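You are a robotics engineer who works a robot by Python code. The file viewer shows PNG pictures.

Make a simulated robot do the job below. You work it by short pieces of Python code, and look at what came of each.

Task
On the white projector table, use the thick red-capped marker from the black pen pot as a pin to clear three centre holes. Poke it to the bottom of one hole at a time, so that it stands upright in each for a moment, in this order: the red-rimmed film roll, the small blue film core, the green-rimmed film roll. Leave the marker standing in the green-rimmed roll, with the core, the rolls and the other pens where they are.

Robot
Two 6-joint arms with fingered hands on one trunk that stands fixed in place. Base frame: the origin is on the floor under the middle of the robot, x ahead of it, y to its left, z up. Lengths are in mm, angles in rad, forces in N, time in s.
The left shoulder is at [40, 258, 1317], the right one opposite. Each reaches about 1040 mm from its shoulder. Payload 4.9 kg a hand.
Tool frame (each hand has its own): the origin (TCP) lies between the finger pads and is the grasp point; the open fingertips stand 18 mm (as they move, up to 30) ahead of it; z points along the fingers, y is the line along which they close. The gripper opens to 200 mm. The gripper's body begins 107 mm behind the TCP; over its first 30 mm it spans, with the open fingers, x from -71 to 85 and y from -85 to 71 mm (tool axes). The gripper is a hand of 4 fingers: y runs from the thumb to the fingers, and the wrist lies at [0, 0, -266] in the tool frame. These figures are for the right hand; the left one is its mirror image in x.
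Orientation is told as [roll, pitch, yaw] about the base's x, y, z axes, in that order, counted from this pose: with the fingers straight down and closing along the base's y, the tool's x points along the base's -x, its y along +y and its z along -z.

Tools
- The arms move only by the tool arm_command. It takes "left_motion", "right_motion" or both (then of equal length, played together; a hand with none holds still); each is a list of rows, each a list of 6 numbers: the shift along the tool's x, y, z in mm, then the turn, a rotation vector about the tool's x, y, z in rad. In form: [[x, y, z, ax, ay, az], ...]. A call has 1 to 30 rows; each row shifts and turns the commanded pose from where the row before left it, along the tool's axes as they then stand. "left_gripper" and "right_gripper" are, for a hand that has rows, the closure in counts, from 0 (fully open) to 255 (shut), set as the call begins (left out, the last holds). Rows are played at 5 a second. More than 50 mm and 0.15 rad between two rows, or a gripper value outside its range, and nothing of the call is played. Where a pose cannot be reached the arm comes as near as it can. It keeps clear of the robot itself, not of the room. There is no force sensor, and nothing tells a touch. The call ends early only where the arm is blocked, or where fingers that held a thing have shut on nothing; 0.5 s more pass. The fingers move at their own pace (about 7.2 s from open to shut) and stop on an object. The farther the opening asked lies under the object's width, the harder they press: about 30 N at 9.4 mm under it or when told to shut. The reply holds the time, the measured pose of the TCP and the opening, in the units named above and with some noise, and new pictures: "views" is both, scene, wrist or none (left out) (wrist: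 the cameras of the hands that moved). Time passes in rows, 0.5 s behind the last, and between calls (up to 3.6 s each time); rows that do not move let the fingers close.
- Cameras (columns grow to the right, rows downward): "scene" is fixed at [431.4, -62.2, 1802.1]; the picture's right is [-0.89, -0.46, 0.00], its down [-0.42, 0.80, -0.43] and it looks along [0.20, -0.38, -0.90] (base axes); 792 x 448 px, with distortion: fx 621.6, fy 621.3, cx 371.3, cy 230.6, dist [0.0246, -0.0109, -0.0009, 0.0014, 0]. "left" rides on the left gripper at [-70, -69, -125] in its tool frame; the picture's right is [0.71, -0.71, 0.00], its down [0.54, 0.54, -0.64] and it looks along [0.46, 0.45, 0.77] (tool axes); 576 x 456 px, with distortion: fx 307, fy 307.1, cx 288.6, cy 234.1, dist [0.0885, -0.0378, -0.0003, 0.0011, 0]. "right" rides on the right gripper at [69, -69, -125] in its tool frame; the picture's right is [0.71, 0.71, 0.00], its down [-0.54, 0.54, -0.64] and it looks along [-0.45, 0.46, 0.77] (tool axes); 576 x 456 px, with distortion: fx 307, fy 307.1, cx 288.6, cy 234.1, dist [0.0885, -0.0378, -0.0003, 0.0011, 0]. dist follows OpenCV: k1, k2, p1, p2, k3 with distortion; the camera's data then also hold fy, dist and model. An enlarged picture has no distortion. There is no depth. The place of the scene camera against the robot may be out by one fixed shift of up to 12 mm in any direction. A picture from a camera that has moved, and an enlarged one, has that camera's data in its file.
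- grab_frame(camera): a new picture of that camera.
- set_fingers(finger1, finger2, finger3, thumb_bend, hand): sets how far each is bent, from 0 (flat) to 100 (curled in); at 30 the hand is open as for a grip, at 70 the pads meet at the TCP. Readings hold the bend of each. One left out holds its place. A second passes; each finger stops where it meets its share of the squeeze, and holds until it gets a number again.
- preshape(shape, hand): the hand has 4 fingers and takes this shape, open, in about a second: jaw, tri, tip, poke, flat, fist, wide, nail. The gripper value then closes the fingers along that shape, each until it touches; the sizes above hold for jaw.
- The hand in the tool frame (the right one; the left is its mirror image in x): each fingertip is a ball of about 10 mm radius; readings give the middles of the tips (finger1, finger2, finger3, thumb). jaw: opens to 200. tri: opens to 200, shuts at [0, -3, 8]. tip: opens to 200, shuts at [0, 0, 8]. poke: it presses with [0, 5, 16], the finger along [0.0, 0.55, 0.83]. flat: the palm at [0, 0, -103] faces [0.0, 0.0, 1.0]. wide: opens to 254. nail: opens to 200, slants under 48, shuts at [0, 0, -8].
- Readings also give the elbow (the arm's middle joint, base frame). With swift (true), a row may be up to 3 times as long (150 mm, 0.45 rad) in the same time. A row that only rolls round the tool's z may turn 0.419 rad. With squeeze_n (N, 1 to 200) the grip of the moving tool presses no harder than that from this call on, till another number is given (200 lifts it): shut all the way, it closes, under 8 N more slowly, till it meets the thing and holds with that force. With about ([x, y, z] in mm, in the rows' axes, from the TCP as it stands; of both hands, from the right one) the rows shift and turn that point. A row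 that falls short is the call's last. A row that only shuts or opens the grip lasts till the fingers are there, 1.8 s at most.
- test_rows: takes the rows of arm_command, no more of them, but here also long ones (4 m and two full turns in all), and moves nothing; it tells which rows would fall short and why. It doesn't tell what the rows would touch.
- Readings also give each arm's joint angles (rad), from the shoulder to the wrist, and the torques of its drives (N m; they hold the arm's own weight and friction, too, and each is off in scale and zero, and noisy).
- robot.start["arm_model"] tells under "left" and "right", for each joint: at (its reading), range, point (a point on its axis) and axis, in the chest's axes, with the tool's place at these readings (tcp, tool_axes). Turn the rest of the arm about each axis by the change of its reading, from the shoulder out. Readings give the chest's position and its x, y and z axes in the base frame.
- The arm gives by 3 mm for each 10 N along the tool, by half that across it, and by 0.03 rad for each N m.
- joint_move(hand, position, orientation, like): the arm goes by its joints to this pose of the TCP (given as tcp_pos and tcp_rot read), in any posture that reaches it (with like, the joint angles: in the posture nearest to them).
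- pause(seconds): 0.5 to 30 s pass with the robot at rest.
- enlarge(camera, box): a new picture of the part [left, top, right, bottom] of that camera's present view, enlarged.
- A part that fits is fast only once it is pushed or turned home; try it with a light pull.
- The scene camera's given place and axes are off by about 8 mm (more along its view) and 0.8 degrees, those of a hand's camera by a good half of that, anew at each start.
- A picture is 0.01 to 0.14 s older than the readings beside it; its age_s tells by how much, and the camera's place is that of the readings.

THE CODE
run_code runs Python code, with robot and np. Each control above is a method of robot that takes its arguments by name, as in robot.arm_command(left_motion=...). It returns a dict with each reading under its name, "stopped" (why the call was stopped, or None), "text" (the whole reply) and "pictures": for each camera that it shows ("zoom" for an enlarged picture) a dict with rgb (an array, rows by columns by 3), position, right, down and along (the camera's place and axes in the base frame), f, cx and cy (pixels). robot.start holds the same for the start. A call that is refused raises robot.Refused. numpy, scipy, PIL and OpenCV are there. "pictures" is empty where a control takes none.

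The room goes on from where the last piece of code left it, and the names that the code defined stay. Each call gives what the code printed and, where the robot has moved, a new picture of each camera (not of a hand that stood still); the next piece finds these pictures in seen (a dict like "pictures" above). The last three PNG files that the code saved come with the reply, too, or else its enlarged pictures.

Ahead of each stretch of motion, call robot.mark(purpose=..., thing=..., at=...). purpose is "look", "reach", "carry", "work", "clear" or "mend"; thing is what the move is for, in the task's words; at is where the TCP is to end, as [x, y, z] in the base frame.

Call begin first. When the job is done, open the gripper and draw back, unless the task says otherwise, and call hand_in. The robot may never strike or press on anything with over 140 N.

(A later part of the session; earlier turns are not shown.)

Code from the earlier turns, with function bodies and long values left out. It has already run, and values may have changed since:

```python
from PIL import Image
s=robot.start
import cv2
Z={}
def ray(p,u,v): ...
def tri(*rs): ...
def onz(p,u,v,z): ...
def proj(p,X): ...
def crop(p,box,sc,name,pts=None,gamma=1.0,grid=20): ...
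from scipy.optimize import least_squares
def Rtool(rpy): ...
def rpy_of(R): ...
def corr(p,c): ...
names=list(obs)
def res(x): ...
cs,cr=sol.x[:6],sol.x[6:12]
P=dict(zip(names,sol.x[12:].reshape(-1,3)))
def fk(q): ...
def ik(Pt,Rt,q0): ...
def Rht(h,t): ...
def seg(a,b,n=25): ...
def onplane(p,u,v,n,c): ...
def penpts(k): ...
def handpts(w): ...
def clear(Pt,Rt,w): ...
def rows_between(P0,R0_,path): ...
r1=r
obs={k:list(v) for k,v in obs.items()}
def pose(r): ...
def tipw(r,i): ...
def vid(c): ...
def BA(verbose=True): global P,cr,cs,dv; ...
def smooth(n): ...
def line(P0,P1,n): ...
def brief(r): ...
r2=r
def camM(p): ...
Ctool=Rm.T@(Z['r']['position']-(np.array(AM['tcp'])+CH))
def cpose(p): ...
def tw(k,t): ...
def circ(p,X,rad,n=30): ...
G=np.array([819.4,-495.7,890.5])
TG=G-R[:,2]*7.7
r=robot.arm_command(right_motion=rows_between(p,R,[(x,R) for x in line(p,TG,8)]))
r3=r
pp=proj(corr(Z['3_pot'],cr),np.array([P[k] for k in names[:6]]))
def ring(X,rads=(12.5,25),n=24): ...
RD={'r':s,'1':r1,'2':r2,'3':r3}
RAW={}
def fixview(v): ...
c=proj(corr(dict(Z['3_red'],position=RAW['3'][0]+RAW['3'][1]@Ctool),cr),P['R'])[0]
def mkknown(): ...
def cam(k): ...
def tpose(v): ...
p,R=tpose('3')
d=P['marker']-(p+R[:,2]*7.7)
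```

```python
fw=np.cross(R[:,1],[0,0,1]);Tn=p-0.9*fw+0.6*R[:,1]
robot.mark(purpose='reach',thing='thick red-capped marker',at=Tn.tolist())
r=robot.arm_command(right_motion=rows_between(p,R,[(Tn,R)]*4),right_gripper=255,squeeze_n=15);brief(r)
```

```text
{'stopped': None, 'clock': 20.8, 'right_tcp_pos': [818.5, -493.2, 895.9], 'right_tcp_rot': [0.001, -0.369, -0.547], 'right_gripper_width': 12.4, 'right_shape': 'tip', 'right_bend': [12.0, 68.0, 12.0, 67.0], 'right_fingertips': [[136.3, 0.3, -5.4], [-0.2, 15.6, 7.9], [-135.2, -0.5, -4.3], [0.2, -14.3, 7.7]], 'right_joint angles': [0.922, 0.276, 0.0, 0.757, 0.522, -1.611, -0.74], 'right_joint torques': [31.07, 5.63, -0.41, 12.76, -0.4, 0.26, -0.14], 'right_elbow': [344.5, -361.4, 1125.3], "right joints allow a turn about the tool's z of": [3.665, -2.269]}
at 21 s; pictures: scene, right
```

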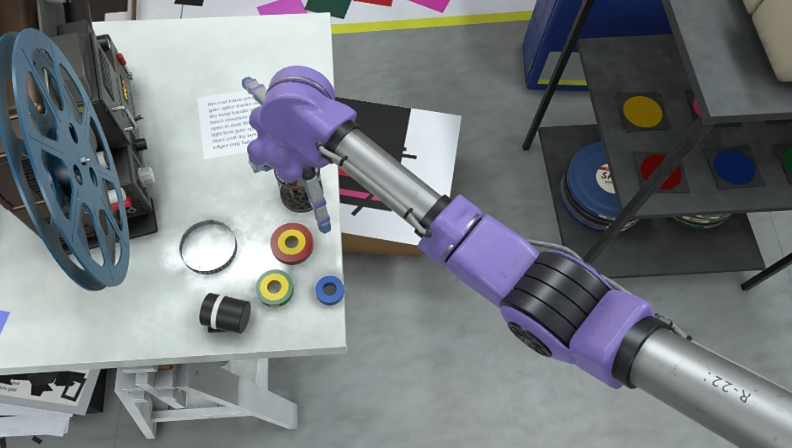

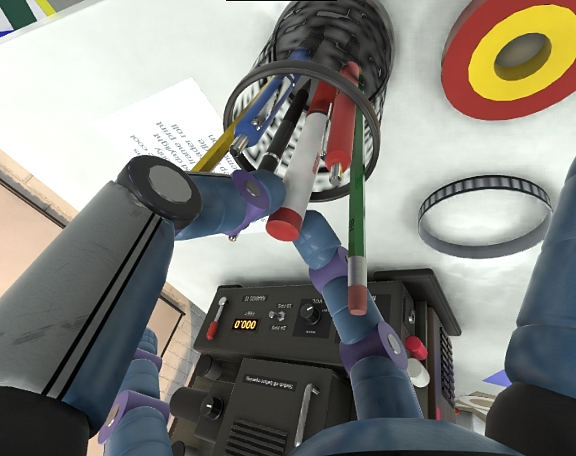

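```python
r4=r;RD['4']=r
Z['4']=seen['right']
Z['4_pot']=robot.enlarge(camera='right',box=[200,140,400,320])['pictures']['zoom']
zz=robot.enlarge(camera='right',box=[230,45,400,245]);Z['4_mk']=zz['pictures']['zoom'];print(zz.keys())
print(fixview('4'),RAW['4'][0])
pp=proj(cam('4_pot'),np.array([P[k] for k in names[:6]]));print(pp)
crop(Z['4_pot'],(0,0,576,454),2,'a.png',pts=pp,gamma=.8)
crop(Z['4_mk'],(100,0,500,454),2,'b.png',gamma=.7)
C=cam('3_pot');print('diam',np.linalg.norm(onz(C,204.5,214,P['marker'][2])-onz(C,289.5,232,P['marker'][2])))
```

```text
dict_keys(['stopped', 'text', '2.33 times; it has an f, cx and cy of its own', 'pictures'])
[ 817.19 -494.19  896.13] [ 816.17 -494.82  896.85]
[[ 241.32  228.16]
 [-110.51  260.88]
 [ 431.68  437.61]
 [ 115.19  254.78]
 [ 120.92   36.51]
 [ 376.5   110.36]]
diam 16.94320147223306
at 21 s; pictures: a.png, b.png
```

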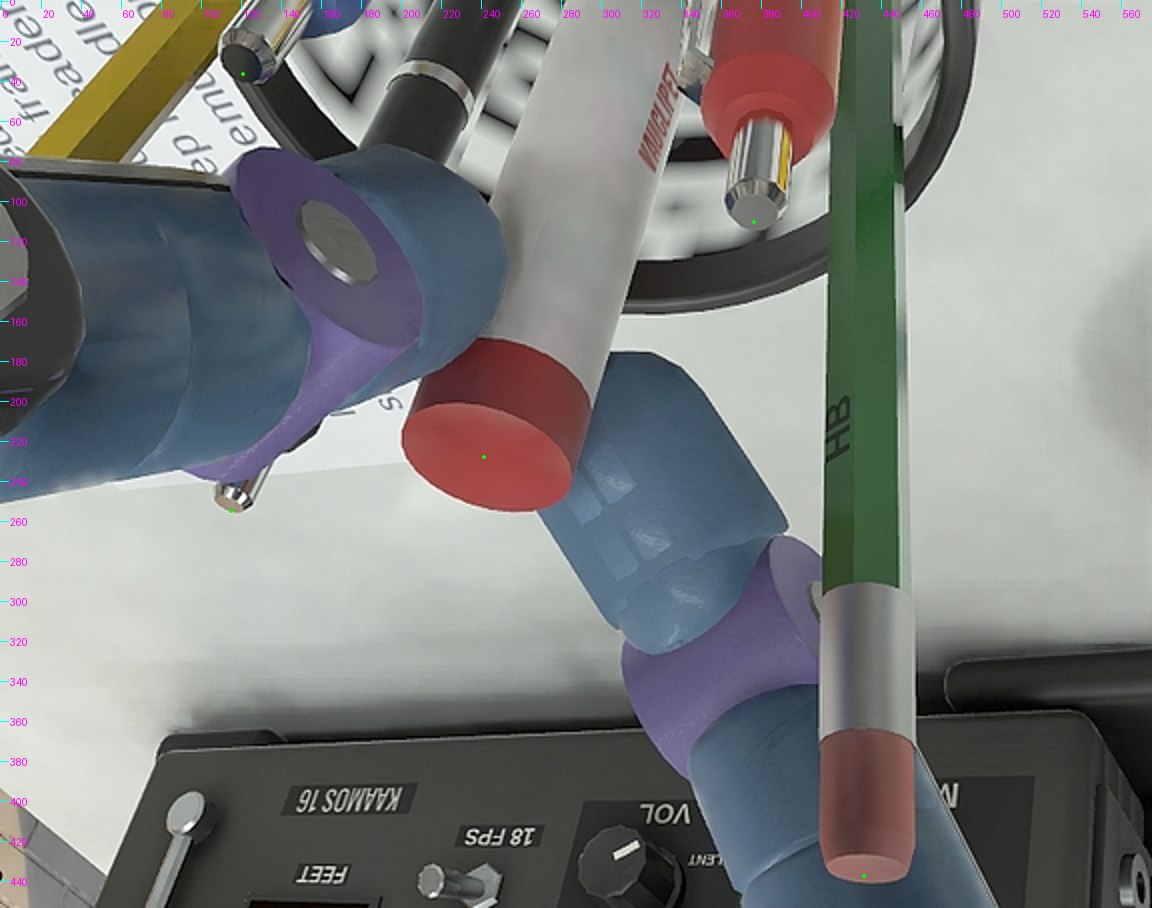

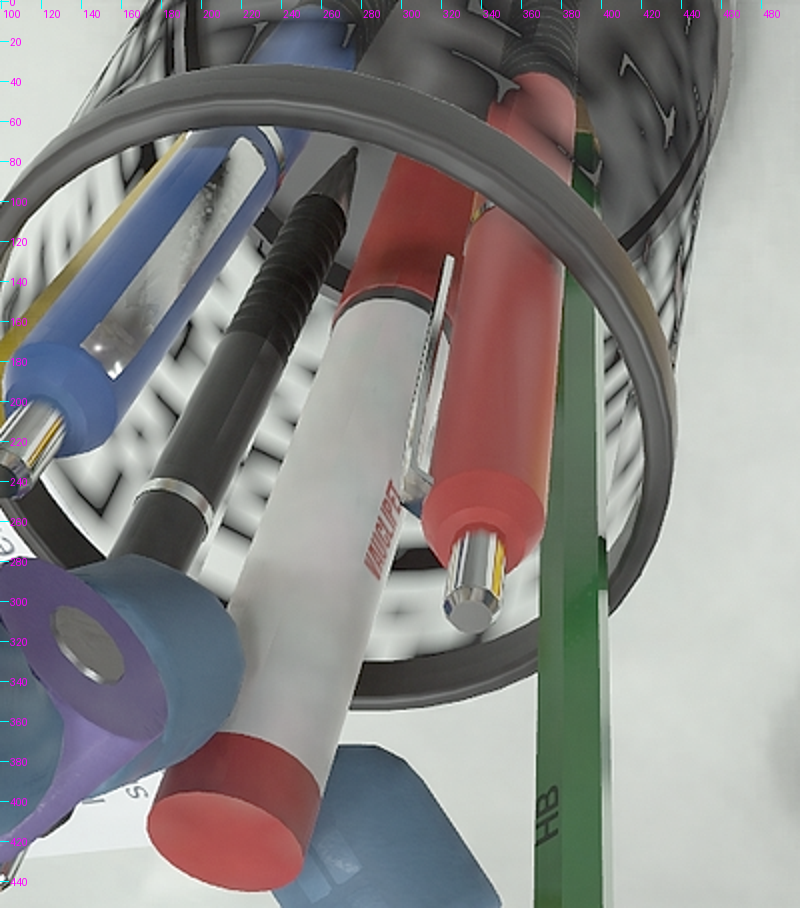

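```python
p,R=tpose('4');Tn=p+[0,0,188]
robot.mark(purpose='carry',thing='thick red-capped marker',at=Tn.tolist())
r=robot.arm_command(right_motion=rows_between(p,R,[(x,R) for x in line(p,Tn,13)]));brief(r)
```

```text
{'stopped': None, 'clock': 24.0, 'right_tcp_pos': [817.1, -493.9, 1082.2], 'right_tcp_rot': [0.001, -0.369, -0.547], 'right_gripper_width': 12.4, 'right_shape': 'tip', 'right_bend': [27.0, 68.0, 27.0, 67.0], 'right_fingertips': [[115.3, -0.4, 6.3], [-0.2, 15.6, 7.9], [-115.4, -0.8, 5.7], [0.2, -14.3, 7.7]], 'right_joint angles': [1.098, 0.295, 0.0, 0.92, 0.726, -2.073, -0.559], 'right_joint torques': [32.38, 4.06, -0.21, 11.69, -0.45, 0.29, -0.15], 'right_elbow': [375.0, -367.3, 1182.6], "right joints allow a turn about the tool's z of": [3.491, -2.443]}
at 24 s; pictures: scene, right
```

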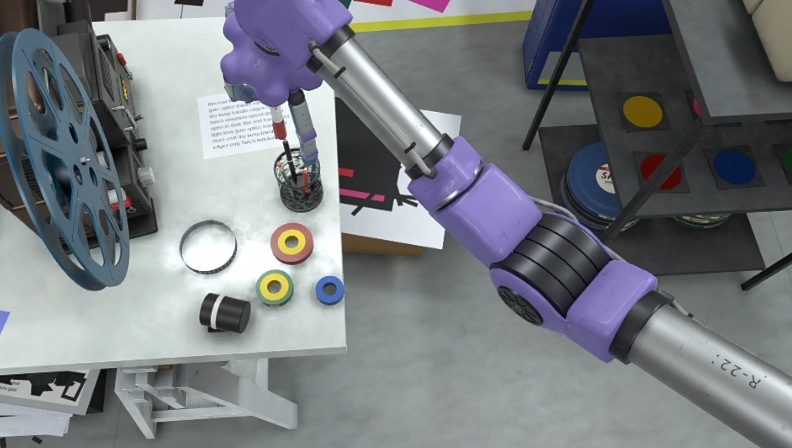

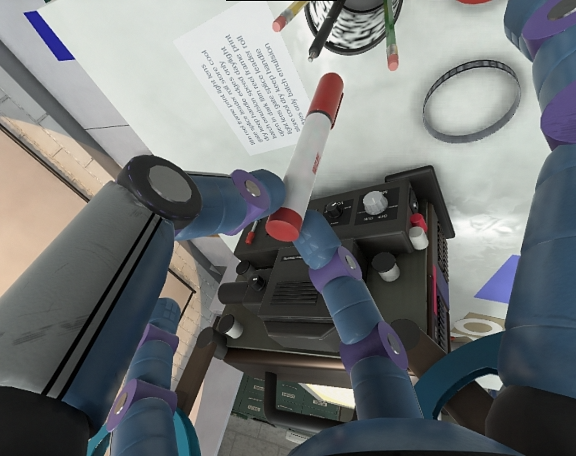

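```python
r5=r;RD['5']=r
Z['5']=seen['right']
Z['5_mk']=robot.enlarge(camera='right',box=[230,45,400,245])['pictures']['zoom']
Z['5_cap']=robot.enlarge(camera='right',box=[280,62,372,135])['pictures']['zoom']
Z['5_pot']=robot.enlarge(camera='right',box=[265,0,415,90])['pictures']['zoom']
Z['s5_mk']=robot.enlarge(camera='scene',box=[240,85,320,160])['pictures']['zoom']
Z['s5_pot']=robot.enlarge(camera='scene',box=[262,115,337,215])['pictures']['zoom']
print(fixview('5'),RAW['5'][0])
crop(Z['5_mk'],(100,0,500,454),2,'a.png',gamma=.8)
crop(Z['5_cap'],(100,0,500,454),2,'b.png',gamma=.8)
crop(Z['s5_mk'],(250,60,550,400),3,'c.png',gamma=.8)
```

```text
[ 816.9  -494.39 1083.49] [ 816.29 -495.38 1084.43]
at 24 s; pictures: a.png, b.png, c.png
```

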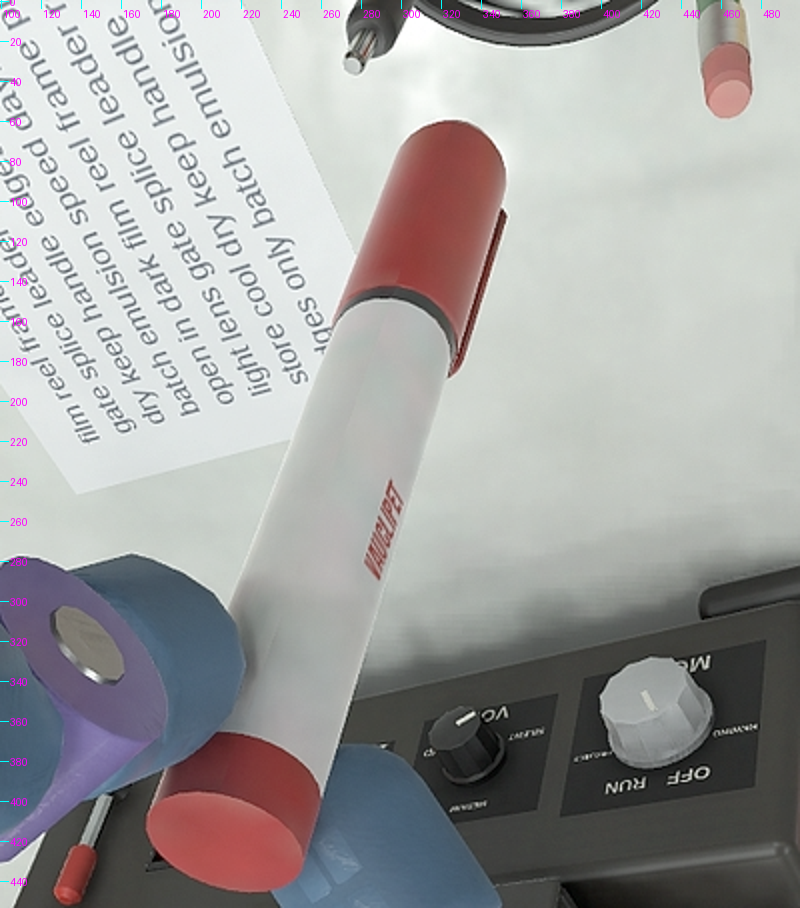

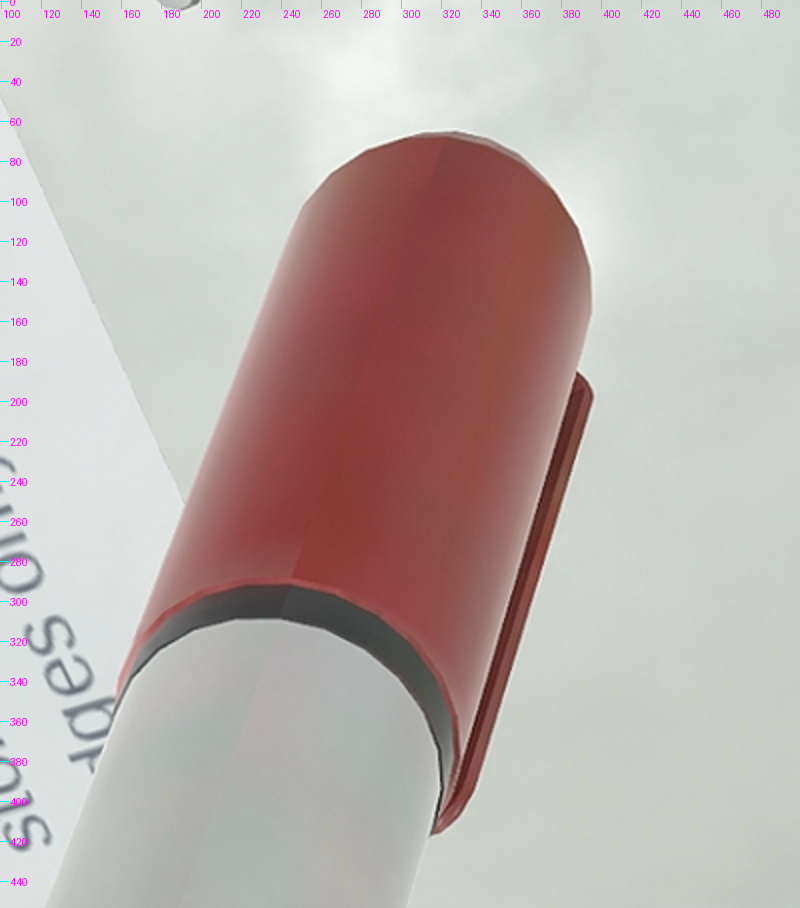

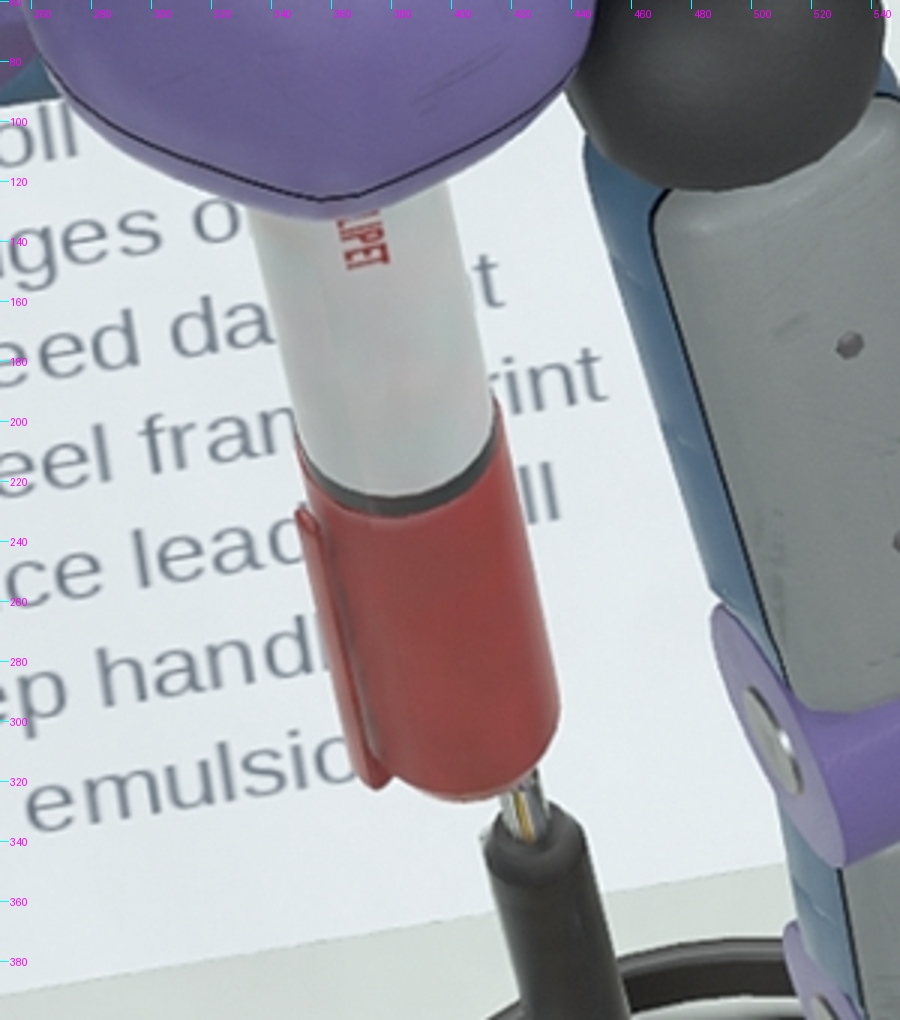

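```python
print(proj(cam('5_mk'),np.array([P['black'],P['green']])))
for k,uv in dict(green=(433,433.5),black=(116,252),blue=(119.5,32),redpen=(377,105)).items(): obs[k].append(('4_pot',)+uv)
obs['black'].append(('5_mk',276,33));obs['green'].append(('5_mk',463.5,47))
BA(False)
bot={'5_cap':[(250,104),(265,86),(282,74),(303,67),(325,67),(343,71),(361,81),(376,94),(388,113),(394,133),(395,152)],'s5_mk':[(381,318),(393,324),(404,326),(415,324),(428,315),(435,302)]}
band={'5_cap':[(165,338),(178,324),(196,314),(218,308.5),(240,308.5),(262,313),(282,324),(299,338),(311,355),(318,374)],'s5_mk':[(353,212),(361,219),(371,223.5),(382,225),(394,222),(405,215),(412,205)]}
def fitc(D,x0,rfix=None):
    def f(x): return [np.linalg.norm(onz(cam(k),u,v,x[2])[:2]-x[:2])-(rfix or x[3]) for k in D for u,v in D[k]]
    o=least_squares(f,x0);return o.x,np.abs(o.fun).max()
print('bot',fitc(bot,[820,-495,952,9]));print('band',fitc(band,[820,-495,1000,8.4]))
print('band mono',fitc({'5_cap':band['5_cap']},[820,-495,1000,8.4],8.45))
p,R=tpose('5');p4,_=tpose('4');print(p,p4,p+R[:,2]*7.7)
ztop=P['marker'][2]+p[2]-p4[2];print('top',onz(cam('5_mk'),212,420,ztop),P['marker'])
# hole bottom
hb={'3_red':[(251,221),(266,232),(288,238),(316,237),(345,229),(373,214),(398,193),(417,169)]}
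print('hole bottom',fitc(hb,[767,-400,761,12.5],12.5))
def fz(x): return [np.linalg.norm(onz(cam('3_red'),u,v,x[0])[:2]-P['R'][:2])-12.6 for u,v in hb['3_red']]
print(least_squares(fz,[761]).x,{k:P[k] for k in 'RBG'})
Image.fromarray(np.hstack([Z['s_pot']['rgb'][:,230:560],Z['s5_pot']['rgb'][:,230:560]])).save('a.png')
```

```text
[[277.99  32.42]
 [465.27  50.53]]
cs [ 3.15 -0.4   2.11] [-0.54  0.01 -0.57] cr [-0.54  1.34  7.53] [ 0.07  0.39 -0.22] 20.655419907229223
1 [ 0.06 -0.12  0.02] [ 0.01  0.01 -0.03]
2 [-0.05 -0.42 -0.09] [ 0.03 -0.01 -0.06]
3 [-0.35 -0.13 -0.15] [-0.01 -0.01  0.03]
4 [-0.02  0.35  0.18] [-0.02 -0.02  0.04]
5 [0.23 0.19 0.04] [-0.    0.01  0.05]
r [ 0.13  0.04 -0.04] [-0.01  0.04 -0.03]
sd marker [1.07 0.45 0.92]
bot (array([ 819.  , -494.48,  957.68,    8.74]), np.float64(0.3274990783275733))
band (array([ 818.89, -494.69, 1003.6 ,    8.44]), np.float64(0.4290146776238277))
band mono (array([ 818.21, -494.58, 1004.36,    8.4 ]), np.float64(0.06622319421198064))
[ 816.98 -494.08 1083.55] [ 817.56 -494.12  896.36] [ 819.36 -495.49 1076.36]
top [ 820.38 -494.75 1087.36] [ 820.17 -495.18  900.17]
hole bottom (array([ 765.89, -401.83,  763.65,   12.5 ]), np.float64(0.04252895754796171))
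[760.9] {'R': array([ 766.74, -400.53,  777.05]), 'B': array([ 661.7 , -354.88,  777.09]), 'G': array([ 748.61, -313.09,  777.14])}
at 24 s; pictures: a.png
```

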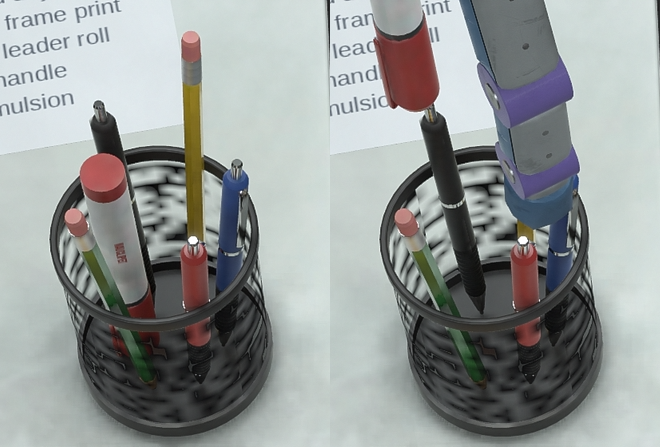

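```python
def ss(t): t=np.clip(t,0,1);return t*t*(3-2*t)
OFF=np.array([2.6,-0.5]);BIAS=np.array([0,-1.1]);ZB=892.3
Tn=np.r_[P['R'][:2]+BIAS-OFF,ZB+16+12]
n=16;path=[]
for t in np.arange(1,n+1)/n:
    path.append((np.r_[p[:2]+(Tn-p)[:2]*ss(t/.62),p[2]+(Tn-p)[2]*ss((t-.33)/.67)],R))
robot.mark(purpose='carry',thing='thick red-capped marker',at=Tn.tolist())
r=robot.arm_command(right_motion=rows_between(p,R,path));brief(r);print(Tn)
```

```text
{'stopped': None, 'clock': 27.6, 'right_tcp_pos': [764.9, -400.2, 921.0], 'right_tcp_rot': [0.001, -0.369, -0.547], 'right_gripper_width': 12.4, 'right_shape': 'tip', 'right_bend': [27.0, 68.0, 27.0, 67.0], 'right_fingertips': [[115.3, -0.4, 6.3], [-0.2, 15.6, 7.9], [-115.4, -0.8, 5.7], [0.2, -14.3, 7.7]], 'right_joint angles': [0.698, 0.176, 0.0, 1.234, 0.618, -1.962, -0.482], 'right_joint torques': [27.62, 3.41, -0.34, 12.86, -0.55, 0.25, -0.18], 'right_elbow': [301.5, -323.4, 1057.5], "right joints allow a turn about the tool's z of": [3.491, -2.443]}
[ 764.14 -401.13  920.3 ]
at 28 s; pictures: scene, right
```

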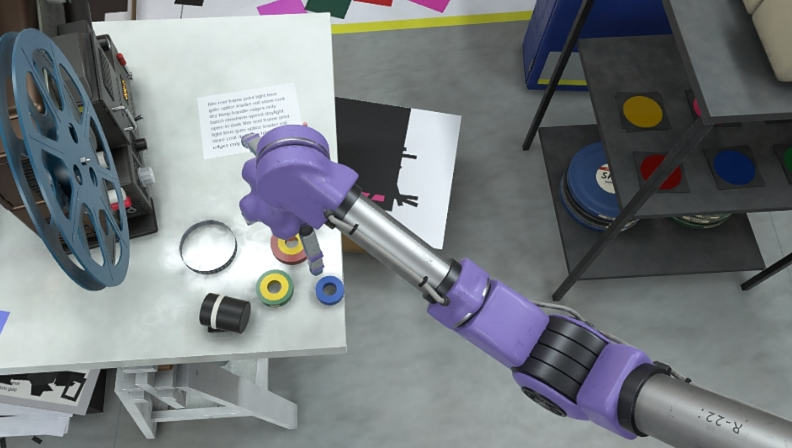

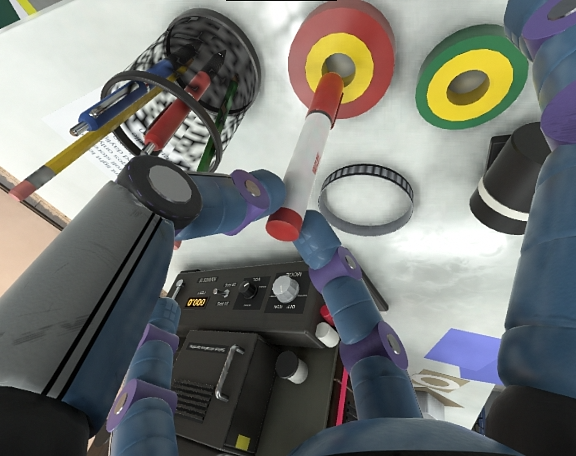

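```python
# marker in tool frame, from view 5
p5,R5=tpose('5')
MB=R5.T@(np.array([819.0,-494.48,957.68])-p5);MT=R5.T@(np.array([820.38,-494.75,1087.36])-p5)
r6=r;RD['6']=r;Z['6']=seen['right']
Z['6_h']=robot.enlarge(camera='right',box=[285,25,395,125])['pictures']['zoom']
Z['6_cap']=robot.enlarge(camera='right',box=[280,62,372,135])['pictures']['zoom']
Z['6_mk']=robot.enlarge(camera='right',box=[230,45,400,245])['pictures']['zoom']
Z['6_g']=robot.enlarge(camera='right',box=[410,25,530,135])['pictures']['zoom']
Z['s6']=robot.enlarge(camera='scene',box=[245,210,355,320])['pictures']['zoom']
print(fixview('6'),RAW['6'][0])
def yellow_fit(k,z,x0,rad=25.):
    im=Z[k]['rgb'].astype(float);hsv=cv2.cvtColor(Z[k]['rgb'],cv2.COLOR_RGB2HSV)
    m=((hsv[...,0]>17)&(hsv[...,0]<36)&(hsv[...,1]>110)&(hsv[...,2]>135)).astype(np.uint8)
    cs_,_=cv2.findContours(m,cv2.RETR_LIST,cv2.CHAIN_APPROX_NONE);pts=np.vstack([c[:,0] for c in cs_ if len(c)>40])
    C=cam(k);W=np.array([onz(C,u,v,z)[:2] for u,v in pts]);x=np.r_[x0[:2],rad]
    for tol in (4,1.5,.8):
        sel=np.abs(np.linalg.norm(W-x[:2],axis=1)-x[2])<tol
        x=least_squares(lambda x:np.linalg.norm(W[sel]-x[:2],axis=1)-x[2],x,loss='soft_l1',f_scale=.3).x
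    return x,sel.sum()
hR=yellow_fit('6_h',777.05,P['R']);hG=yellow_fit('6_g',777.1,P['G']);print(hR,hG)
p,R=tpose('6');mb=p+R@MB;print('marker bottom circle',mb,'top',p+R@MT)
crop(Z['6_h'],(60,0,520,454),2,'a.png',pts=proj(cam('6_h'),np.r_[ring(mb,(8.75,)),ring(np.r_[mb[:2],777.05],(8.75,))]))
crop(Z['s6'],(230,30,500,250),3,'b.png',pts=proj(cam('s6'),np.r_[ring(mb,(8.75,)),ring(np.r_[mb[:2],777.05],(8.75,))]))
```

```text
[ 764.78 -401.21  920.7 ] [ 764.34 -401.72  920.81]
(array([ 765.56, -399.94,   24.72]), np.int64(784)) (array([ 747.92, -312.34,   24.7 ]), np.int64(889))
marker bottom circle [ 766.6  -401.74  794.83] top [ 768.18 -401.89  924.51]
at 28 s; pictures: a.png, b.png
```

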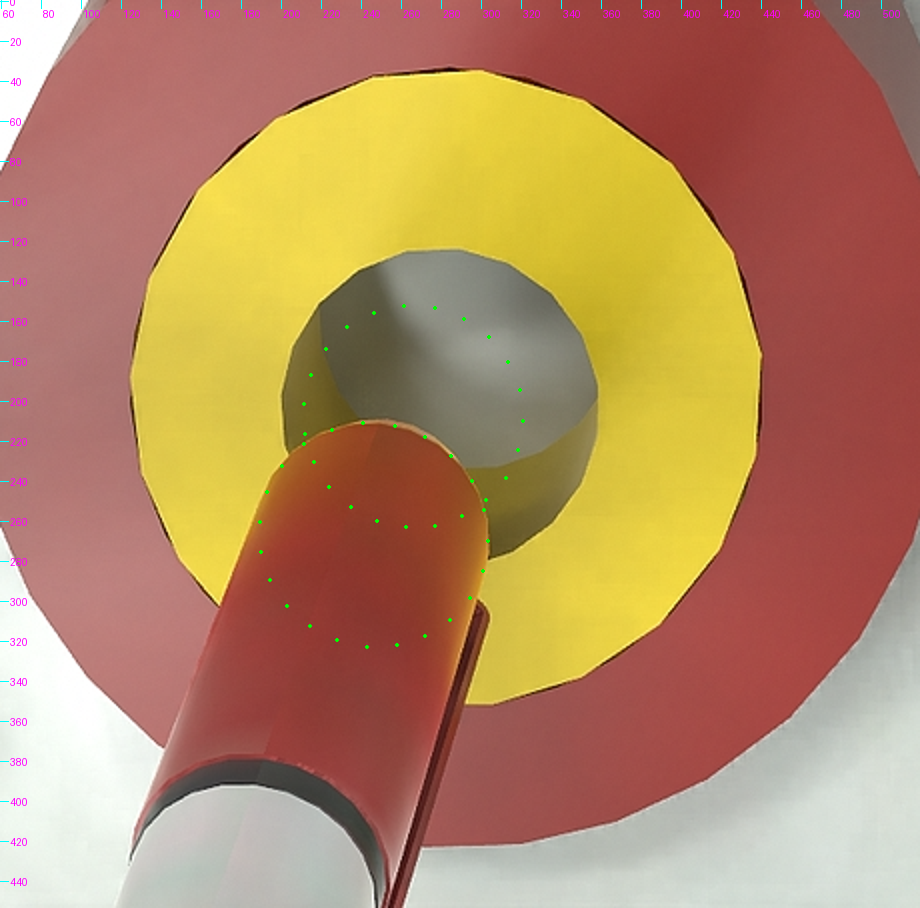

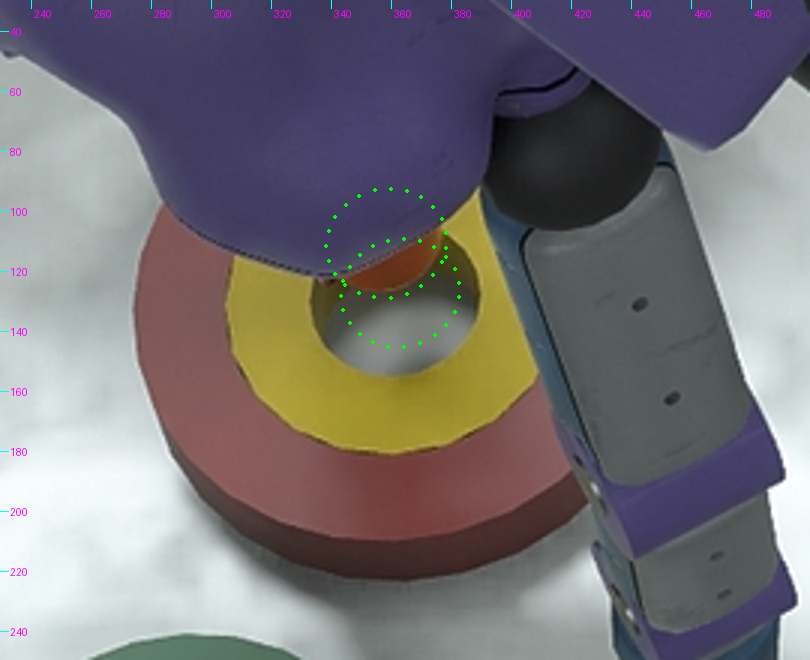

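```python
def poke_path(p,R,Tn,n=8,hold=5):
    path=[(np.r_[p[:2]+(Tn-p)[:2]*ss(t/.3),p[2]+(Tn-p)[2]*ss(t)],R) for t in np.arange(1,n+1)/n]
    return path+[path[-1]]*hold
Tn=np.r_[p[:2]+[-1.0,1.0],889.5]
robot.mark(purpose='work',thing='red-rimmed film roll',at=Tn.tolist())
r=robot.arm_command(right_motion=rows_between(p,R,poke_path(p,R,Tn)));brief(r);print(Tn)
def look(v,r):
    RD[v]=r;Z[v]=robot.grab_frame(camera='right')['pictures']['right']
    Z[v+'_h']=robot.enlarge(camera='right',box=[270,30,390,140])['pictures']['zoom']
    Z[v+'_cap']=robot.enlarge(camera='right',box=[280,62,372,135])['pictures']['zoom']
    Z[v+'_mk']=robot.enlarge(camera='right',box=[230,45,400,245])['pictures']['zoom']
    Z['s'+v]=robot.enlarge(camera='scene',box=[245,210,355,320])['pictures']['zoom']
    print(fixview(v),RAW[v][0],fk(r['right_joint angles'])[0])
look('7',r)
print(yellow_fit('7_h',777.05,P['R']))
p,R=tpose('7');mb=p+R@MB;print(mb)
crop(Z['7_h'],(60,0,520,454),2,'a.png',pts=proj(cam('7_h'),ring(mb,(8.75,))))
Image.fromarray(np.hstack([Z['6_mk']['rgb'][:,120:400],Z['7_mk']['rgb'][:,120:400]])).resize((1120,908),Image.BICUBIC).save('b.png')
crop(Z['s7'],(230,30,500,250),3,'c.png')
```

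```text
{'stopped': None, 'clock': 30.3, 'right_tcp_pos': [761.1, -400.1, 890.4], 'right_tcp_rot': [0.001, -0.37, -0.547], 'right_gripper_width': 12.7, 'right_shape': 'tip', 'right_bend': [27.0, 68.0, 27.0, 67.0], 'right_fingertips': [[115.3, -0.4, 6.3], [-0.2, 15.6, 7.9], [-115.4, -0.8, 5.7], [-0.1, -15.5, 7.1]], 'right_joint angles': [0.665, 0.171, 0.0, 1.211, 0.576, -1.883, -0.513], 'right_joint torques': [25.86, 3.02, 0.01, 11.25, -0.31, 0.04, -0.13], 'right_elbow': [294.5, -323.1, 1044.8], "right joints allow a turn about the tool's z of": [3.491, -2.443]}
[ 763.78 -400.21  889.5 ]
[ 761.92 -400.22  890.77] [ 762.06 -400.65  891.88] [ 762.23 -399.97  890.13]
(array([ 765.43, -400.48,   24.71]), np.int64(724))
[ 763.9  -400.81  764.9 ]
at 30 s; pictures: scene, right, a.png, b.png, c.png
```

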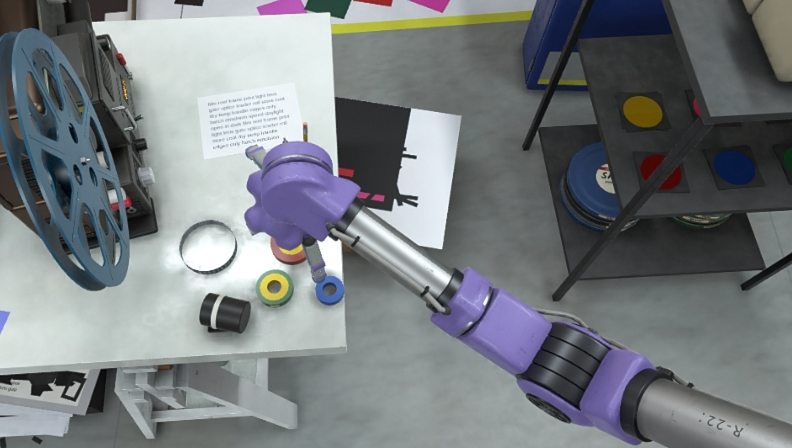

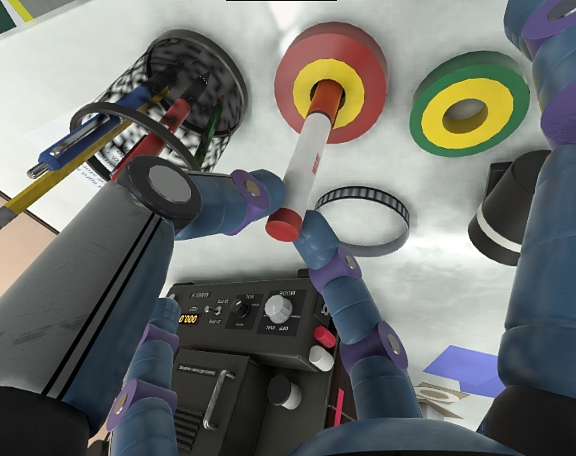

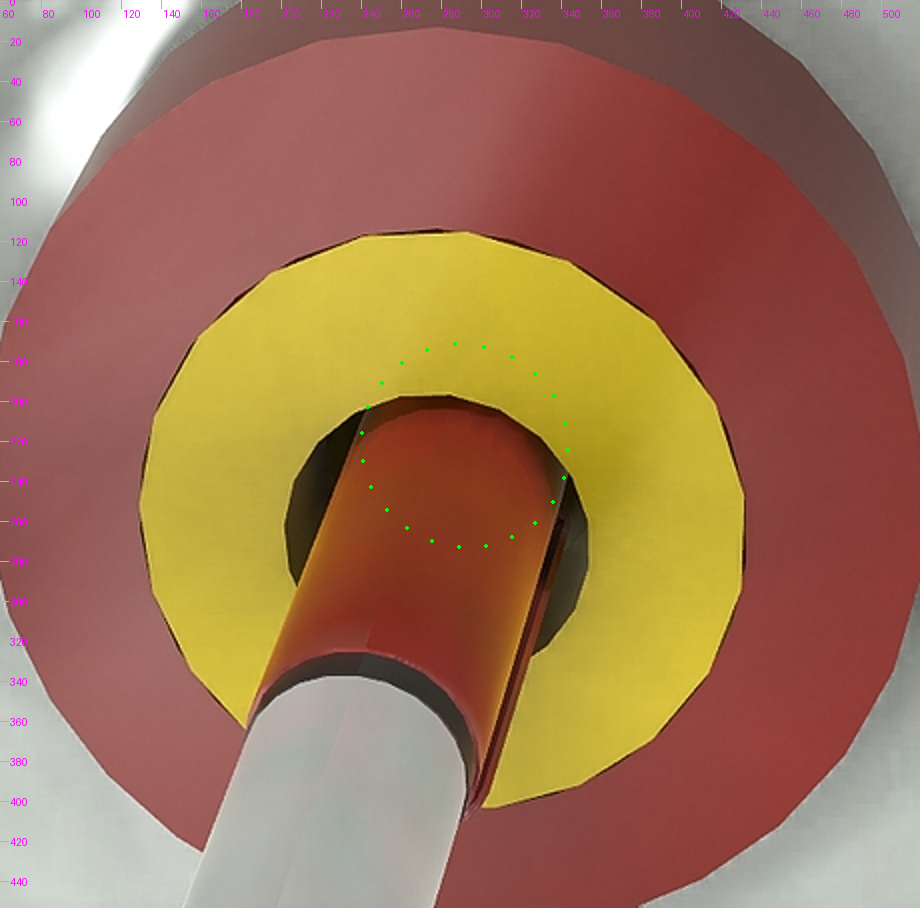

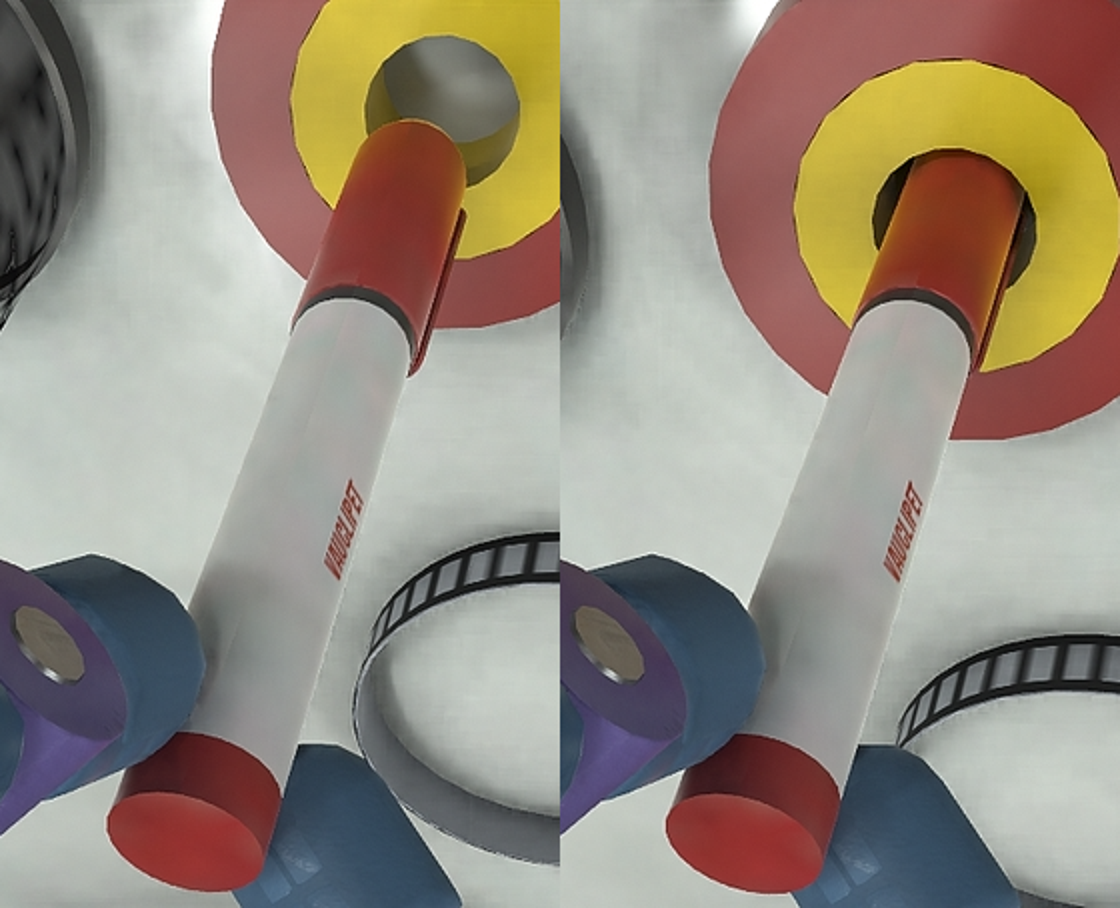

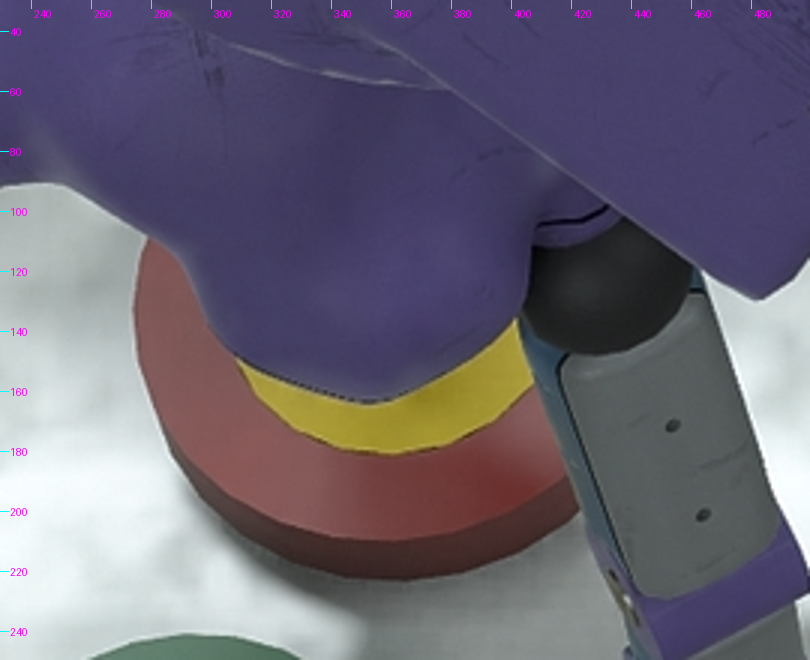

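```python
def hop(p0,p1,R,n=14,top=930):
    path=[]
    for t in np.arange(1,n+1)/n:
        z=p0[2]+(top-p0[2])*ss(t/.42)+(p1[2]-top)*ss((t-.6)/.4)
        path.append((np.r_[p0[:2]+(p1-p0)[:2]*ss((t-.29)/.71),z],R))
    return path
pc=Tn.copy();Tn=np.array([658.5,-354.6,920.])
path=hop(pc,Tn,R);print(np.array([x for x,_ in path]))
rows=rows_between(pc,R,path);print(robot.test_rows(right_motion=rows)['text'])
robot.mark(purpose='carry',thing='thick red-capped marker',at=Tn.tolist())
r=robot.arm_command(right_motion=rows);brief(r)
look('8',r)
p,R=tpose('8');mb=p+R@MB;print(mb)
crop(Z['8_h'],(120,0,520,400),2.5,'a.png',pts=proj(cam('8_h'),np.r_[ring(mb,(8.75,)),ring(np.r_[mb[:2],777.05],(8.75,))]),gamma=.7)
Image.fromarray(np.hstack([Z['6_mk']['rgb'][:,120:400],Z['8_mk']['rgb'][:,120:400]])).resize((1120,908),Image.BICUBIC).save('b.png')
crop(Z['s8'],(200,30,620,420),2,'c.png',pts=proj(cam('s8'),ring(P['R'])))
```

```text
[[ 763.78 -400.21  892.62]
 [ 763.78 -400.21  900.37]
 [ 763.78 -400.21  910.37]
 [ 763.78 -400.21  920.23]
 [ 761.13 -399.06  927.55]
 [ 753.32 -395.68  930.  ]
 [ 741.6  -390.6   930.  ]
 [ 727.27 -384.39  930.  ]
 [ 711.62 -377.61  929.68]
 [ 695.93 -370.81  928.02]
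 [ 681.48 -364.56  925.53]
 [ 669.57 -359.4   922.92]
 [ 661.48 -355.89  920.84]
 [ 658.5  -354.6   920.  ]]
every row is in reach
right fingertips at the last pose, as now bent (base frame): [[568.0, -300.0, 873.0], [668.0, -343.0, 913.0], [752.0, -411.0, 956.0], [652.0, -369.0, 914.0]]
{'stopped': None, 'clock': 33.5, 'right_tcp_pos': [657.3, -354.5, 919.3], 'right_tcp_rot': [0.003, -0.37, -0.547], 'right_gripper_width': 12.7, 'right_shape': 'tip', 'right_bend': [27.0, 68.0, 27.0, 67.0], 'right_fingertips': [[115.3, -0.4, 6.3], [-0.2, 15.6, 7.9], [-115.4, -0.8, 5.7], [0.5, -14.8, 8.2]], 'right_joint angles': [0.408, 0.133, 0.0, 1.703, 0.747, -2.244, -0.276], 'right_joint torques': [22.69, 2.51, -0.39, 11.76, -0.59, -0.04, -0.17], 'right_elbow': [216.0, -308.7, 991.1], "right joints allow a turn about the tool's z of": [3.142, -2.618]}
[ 657.04 -354.46  919.17] [ 657.23 -354.18  919.33] [ 656.77 -354.65  918.99]
[ 658.97 -355.08  793.3 ]
at 34 s; pictures: scene, right, a.png, b.png, c.png
```

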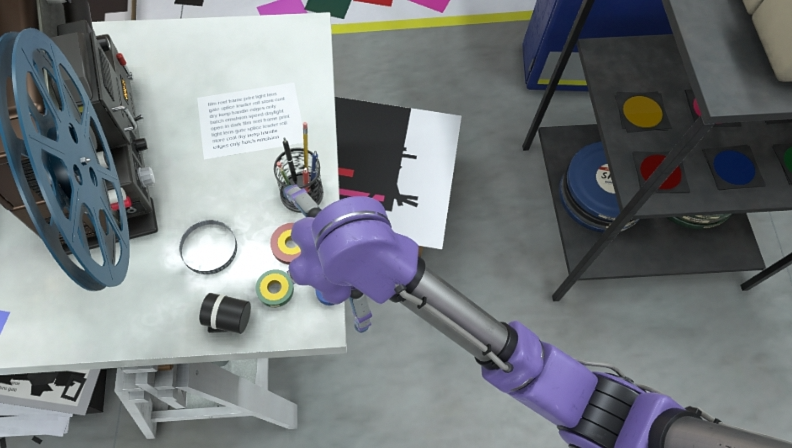

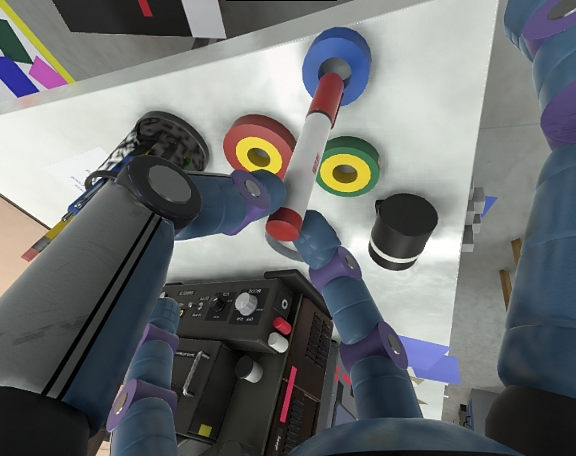

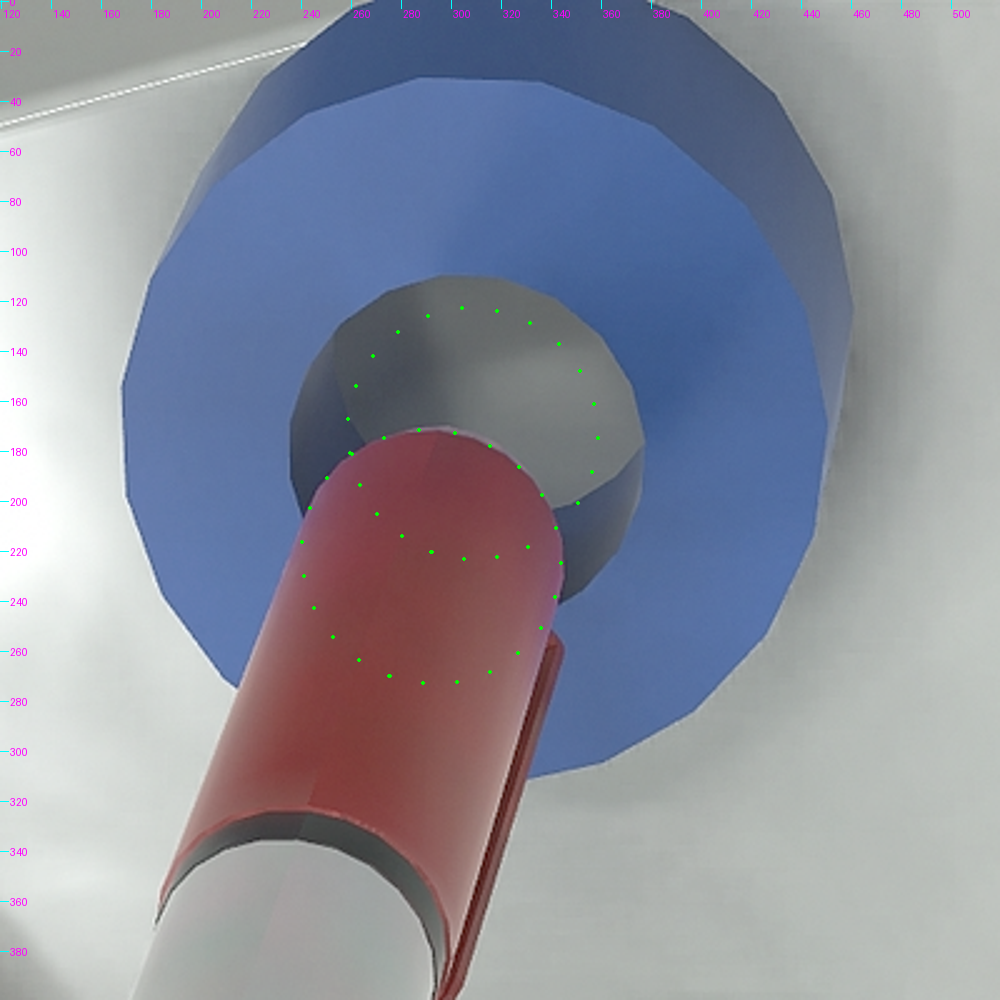

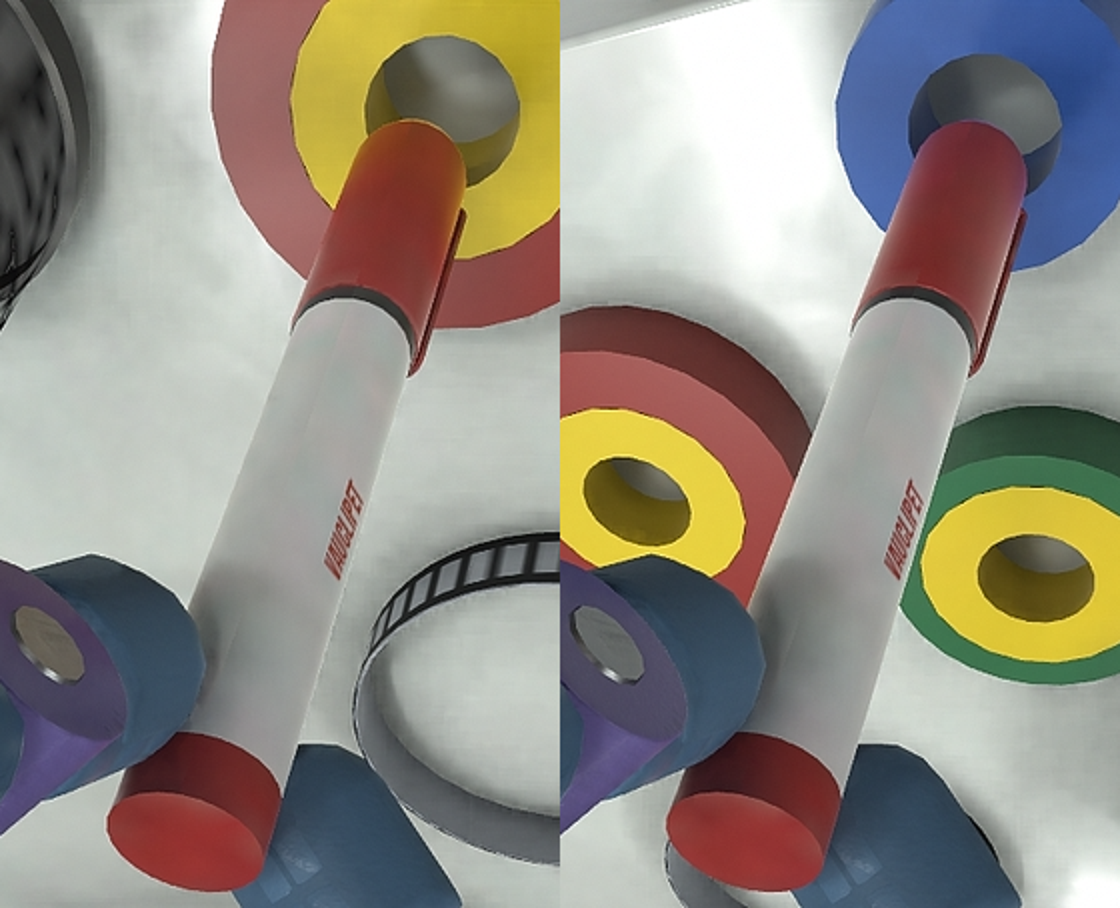

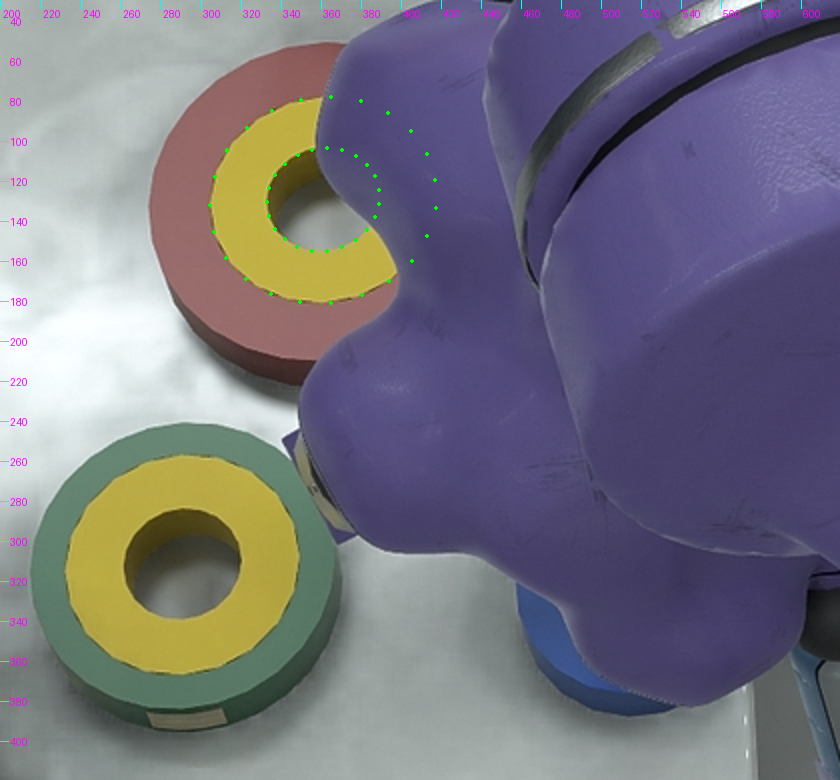

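```python
print(onz(cam('8_h'),306.5,179,777.05),mb)
pc=Tn.copy();Tn=np.r_[pc[:2]+[1.4,-0.9],889.3]
robot.mark(purpose='work',thing='small blue film core',at=Tn.tolist())
r=robot.arm_command(right_motion=rows_between(pc,R,poke_path(pc,R,Tn)));brief(r);print(Tn)
look('9',r)
p,R=tpose('9');mb=p+R@MB;print(mb)
def shift(a,b,box):
    A=cv2.cvtColor(Z[a]['rgb'],cv2.COLOR_RGB2GRAY).astype(np.float32);B=cv2.cvtColor(Z[b]['rgb'],cv2.COLOR_RGB2GRAY).astype(np.float32)
    W=np.array([[1,0,box[0]],[0,1,box[1]]],np.float32)
    _,W=cv2.findTransformECC(A[box[1]:box[3],box[0]:box[2]],B,W,cv2.MOTION_TRANSLATION);return W[:,2]-box[:2]
for v in '789': print(v,shift('6_mk',v+'_mk',(215,355,258,400)),shift('6_cap',v+'_cap',(185,295,310,360)))
crop(Z['9_h'],(60,0,520,454),2,'a.png',pts=proj(cam('9_h'),ring(mb,(8.75,))),gamma=.7)
```

```text
[ 659.82 -355.08  777.05] [ 658.97 -355.08  793.3 ]
{'stopped': None, 'clock': 36.2, 'right_tcp_pos': [659.5, -355.2, 890.2], 'right_tcp_rot': [0.003, -0.37, -0.547], 'right_gripper_width': 13.2, 'right_shape': 'tip', 'right_bend': [27.0, 68.0, 27.0, 67.0], 'right_fingertips': [[115.3, -0.4, 6.3], [-0.2, 15.6, 7.9], [-115.4, -0.8, 5.7], [0.3, -15.5, 6.6]], 'right_joint angles': [0.38, 0.129, 0.0, 1.663, 0.679, -2.136, -0.335], 'right_joint torques': [19.33, 2.72, -0.21, 10.43, -0.29, 0.02, -0.1], 'right_elbow': [208.8, -307.0, 985.7], "right joints allow a turn about the tool's z of": [3.316, -2.618]}
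[ 659.9 -355.5  889.3]
[ 658.84 -355.5   889.99] [ 658.64 -356.44  890.79] [ 658.67 -354.95  889.29]
[ 660.93 -356.22  764.12]
7 [-0.76  0.7 ] [-0.47  2.67]
8 [-0.58 -0.23] [0.48 0.11]
9 [-2.2   1.78] [0.71 2.32]
at 36 s; pictures: scene, right, a.png
```

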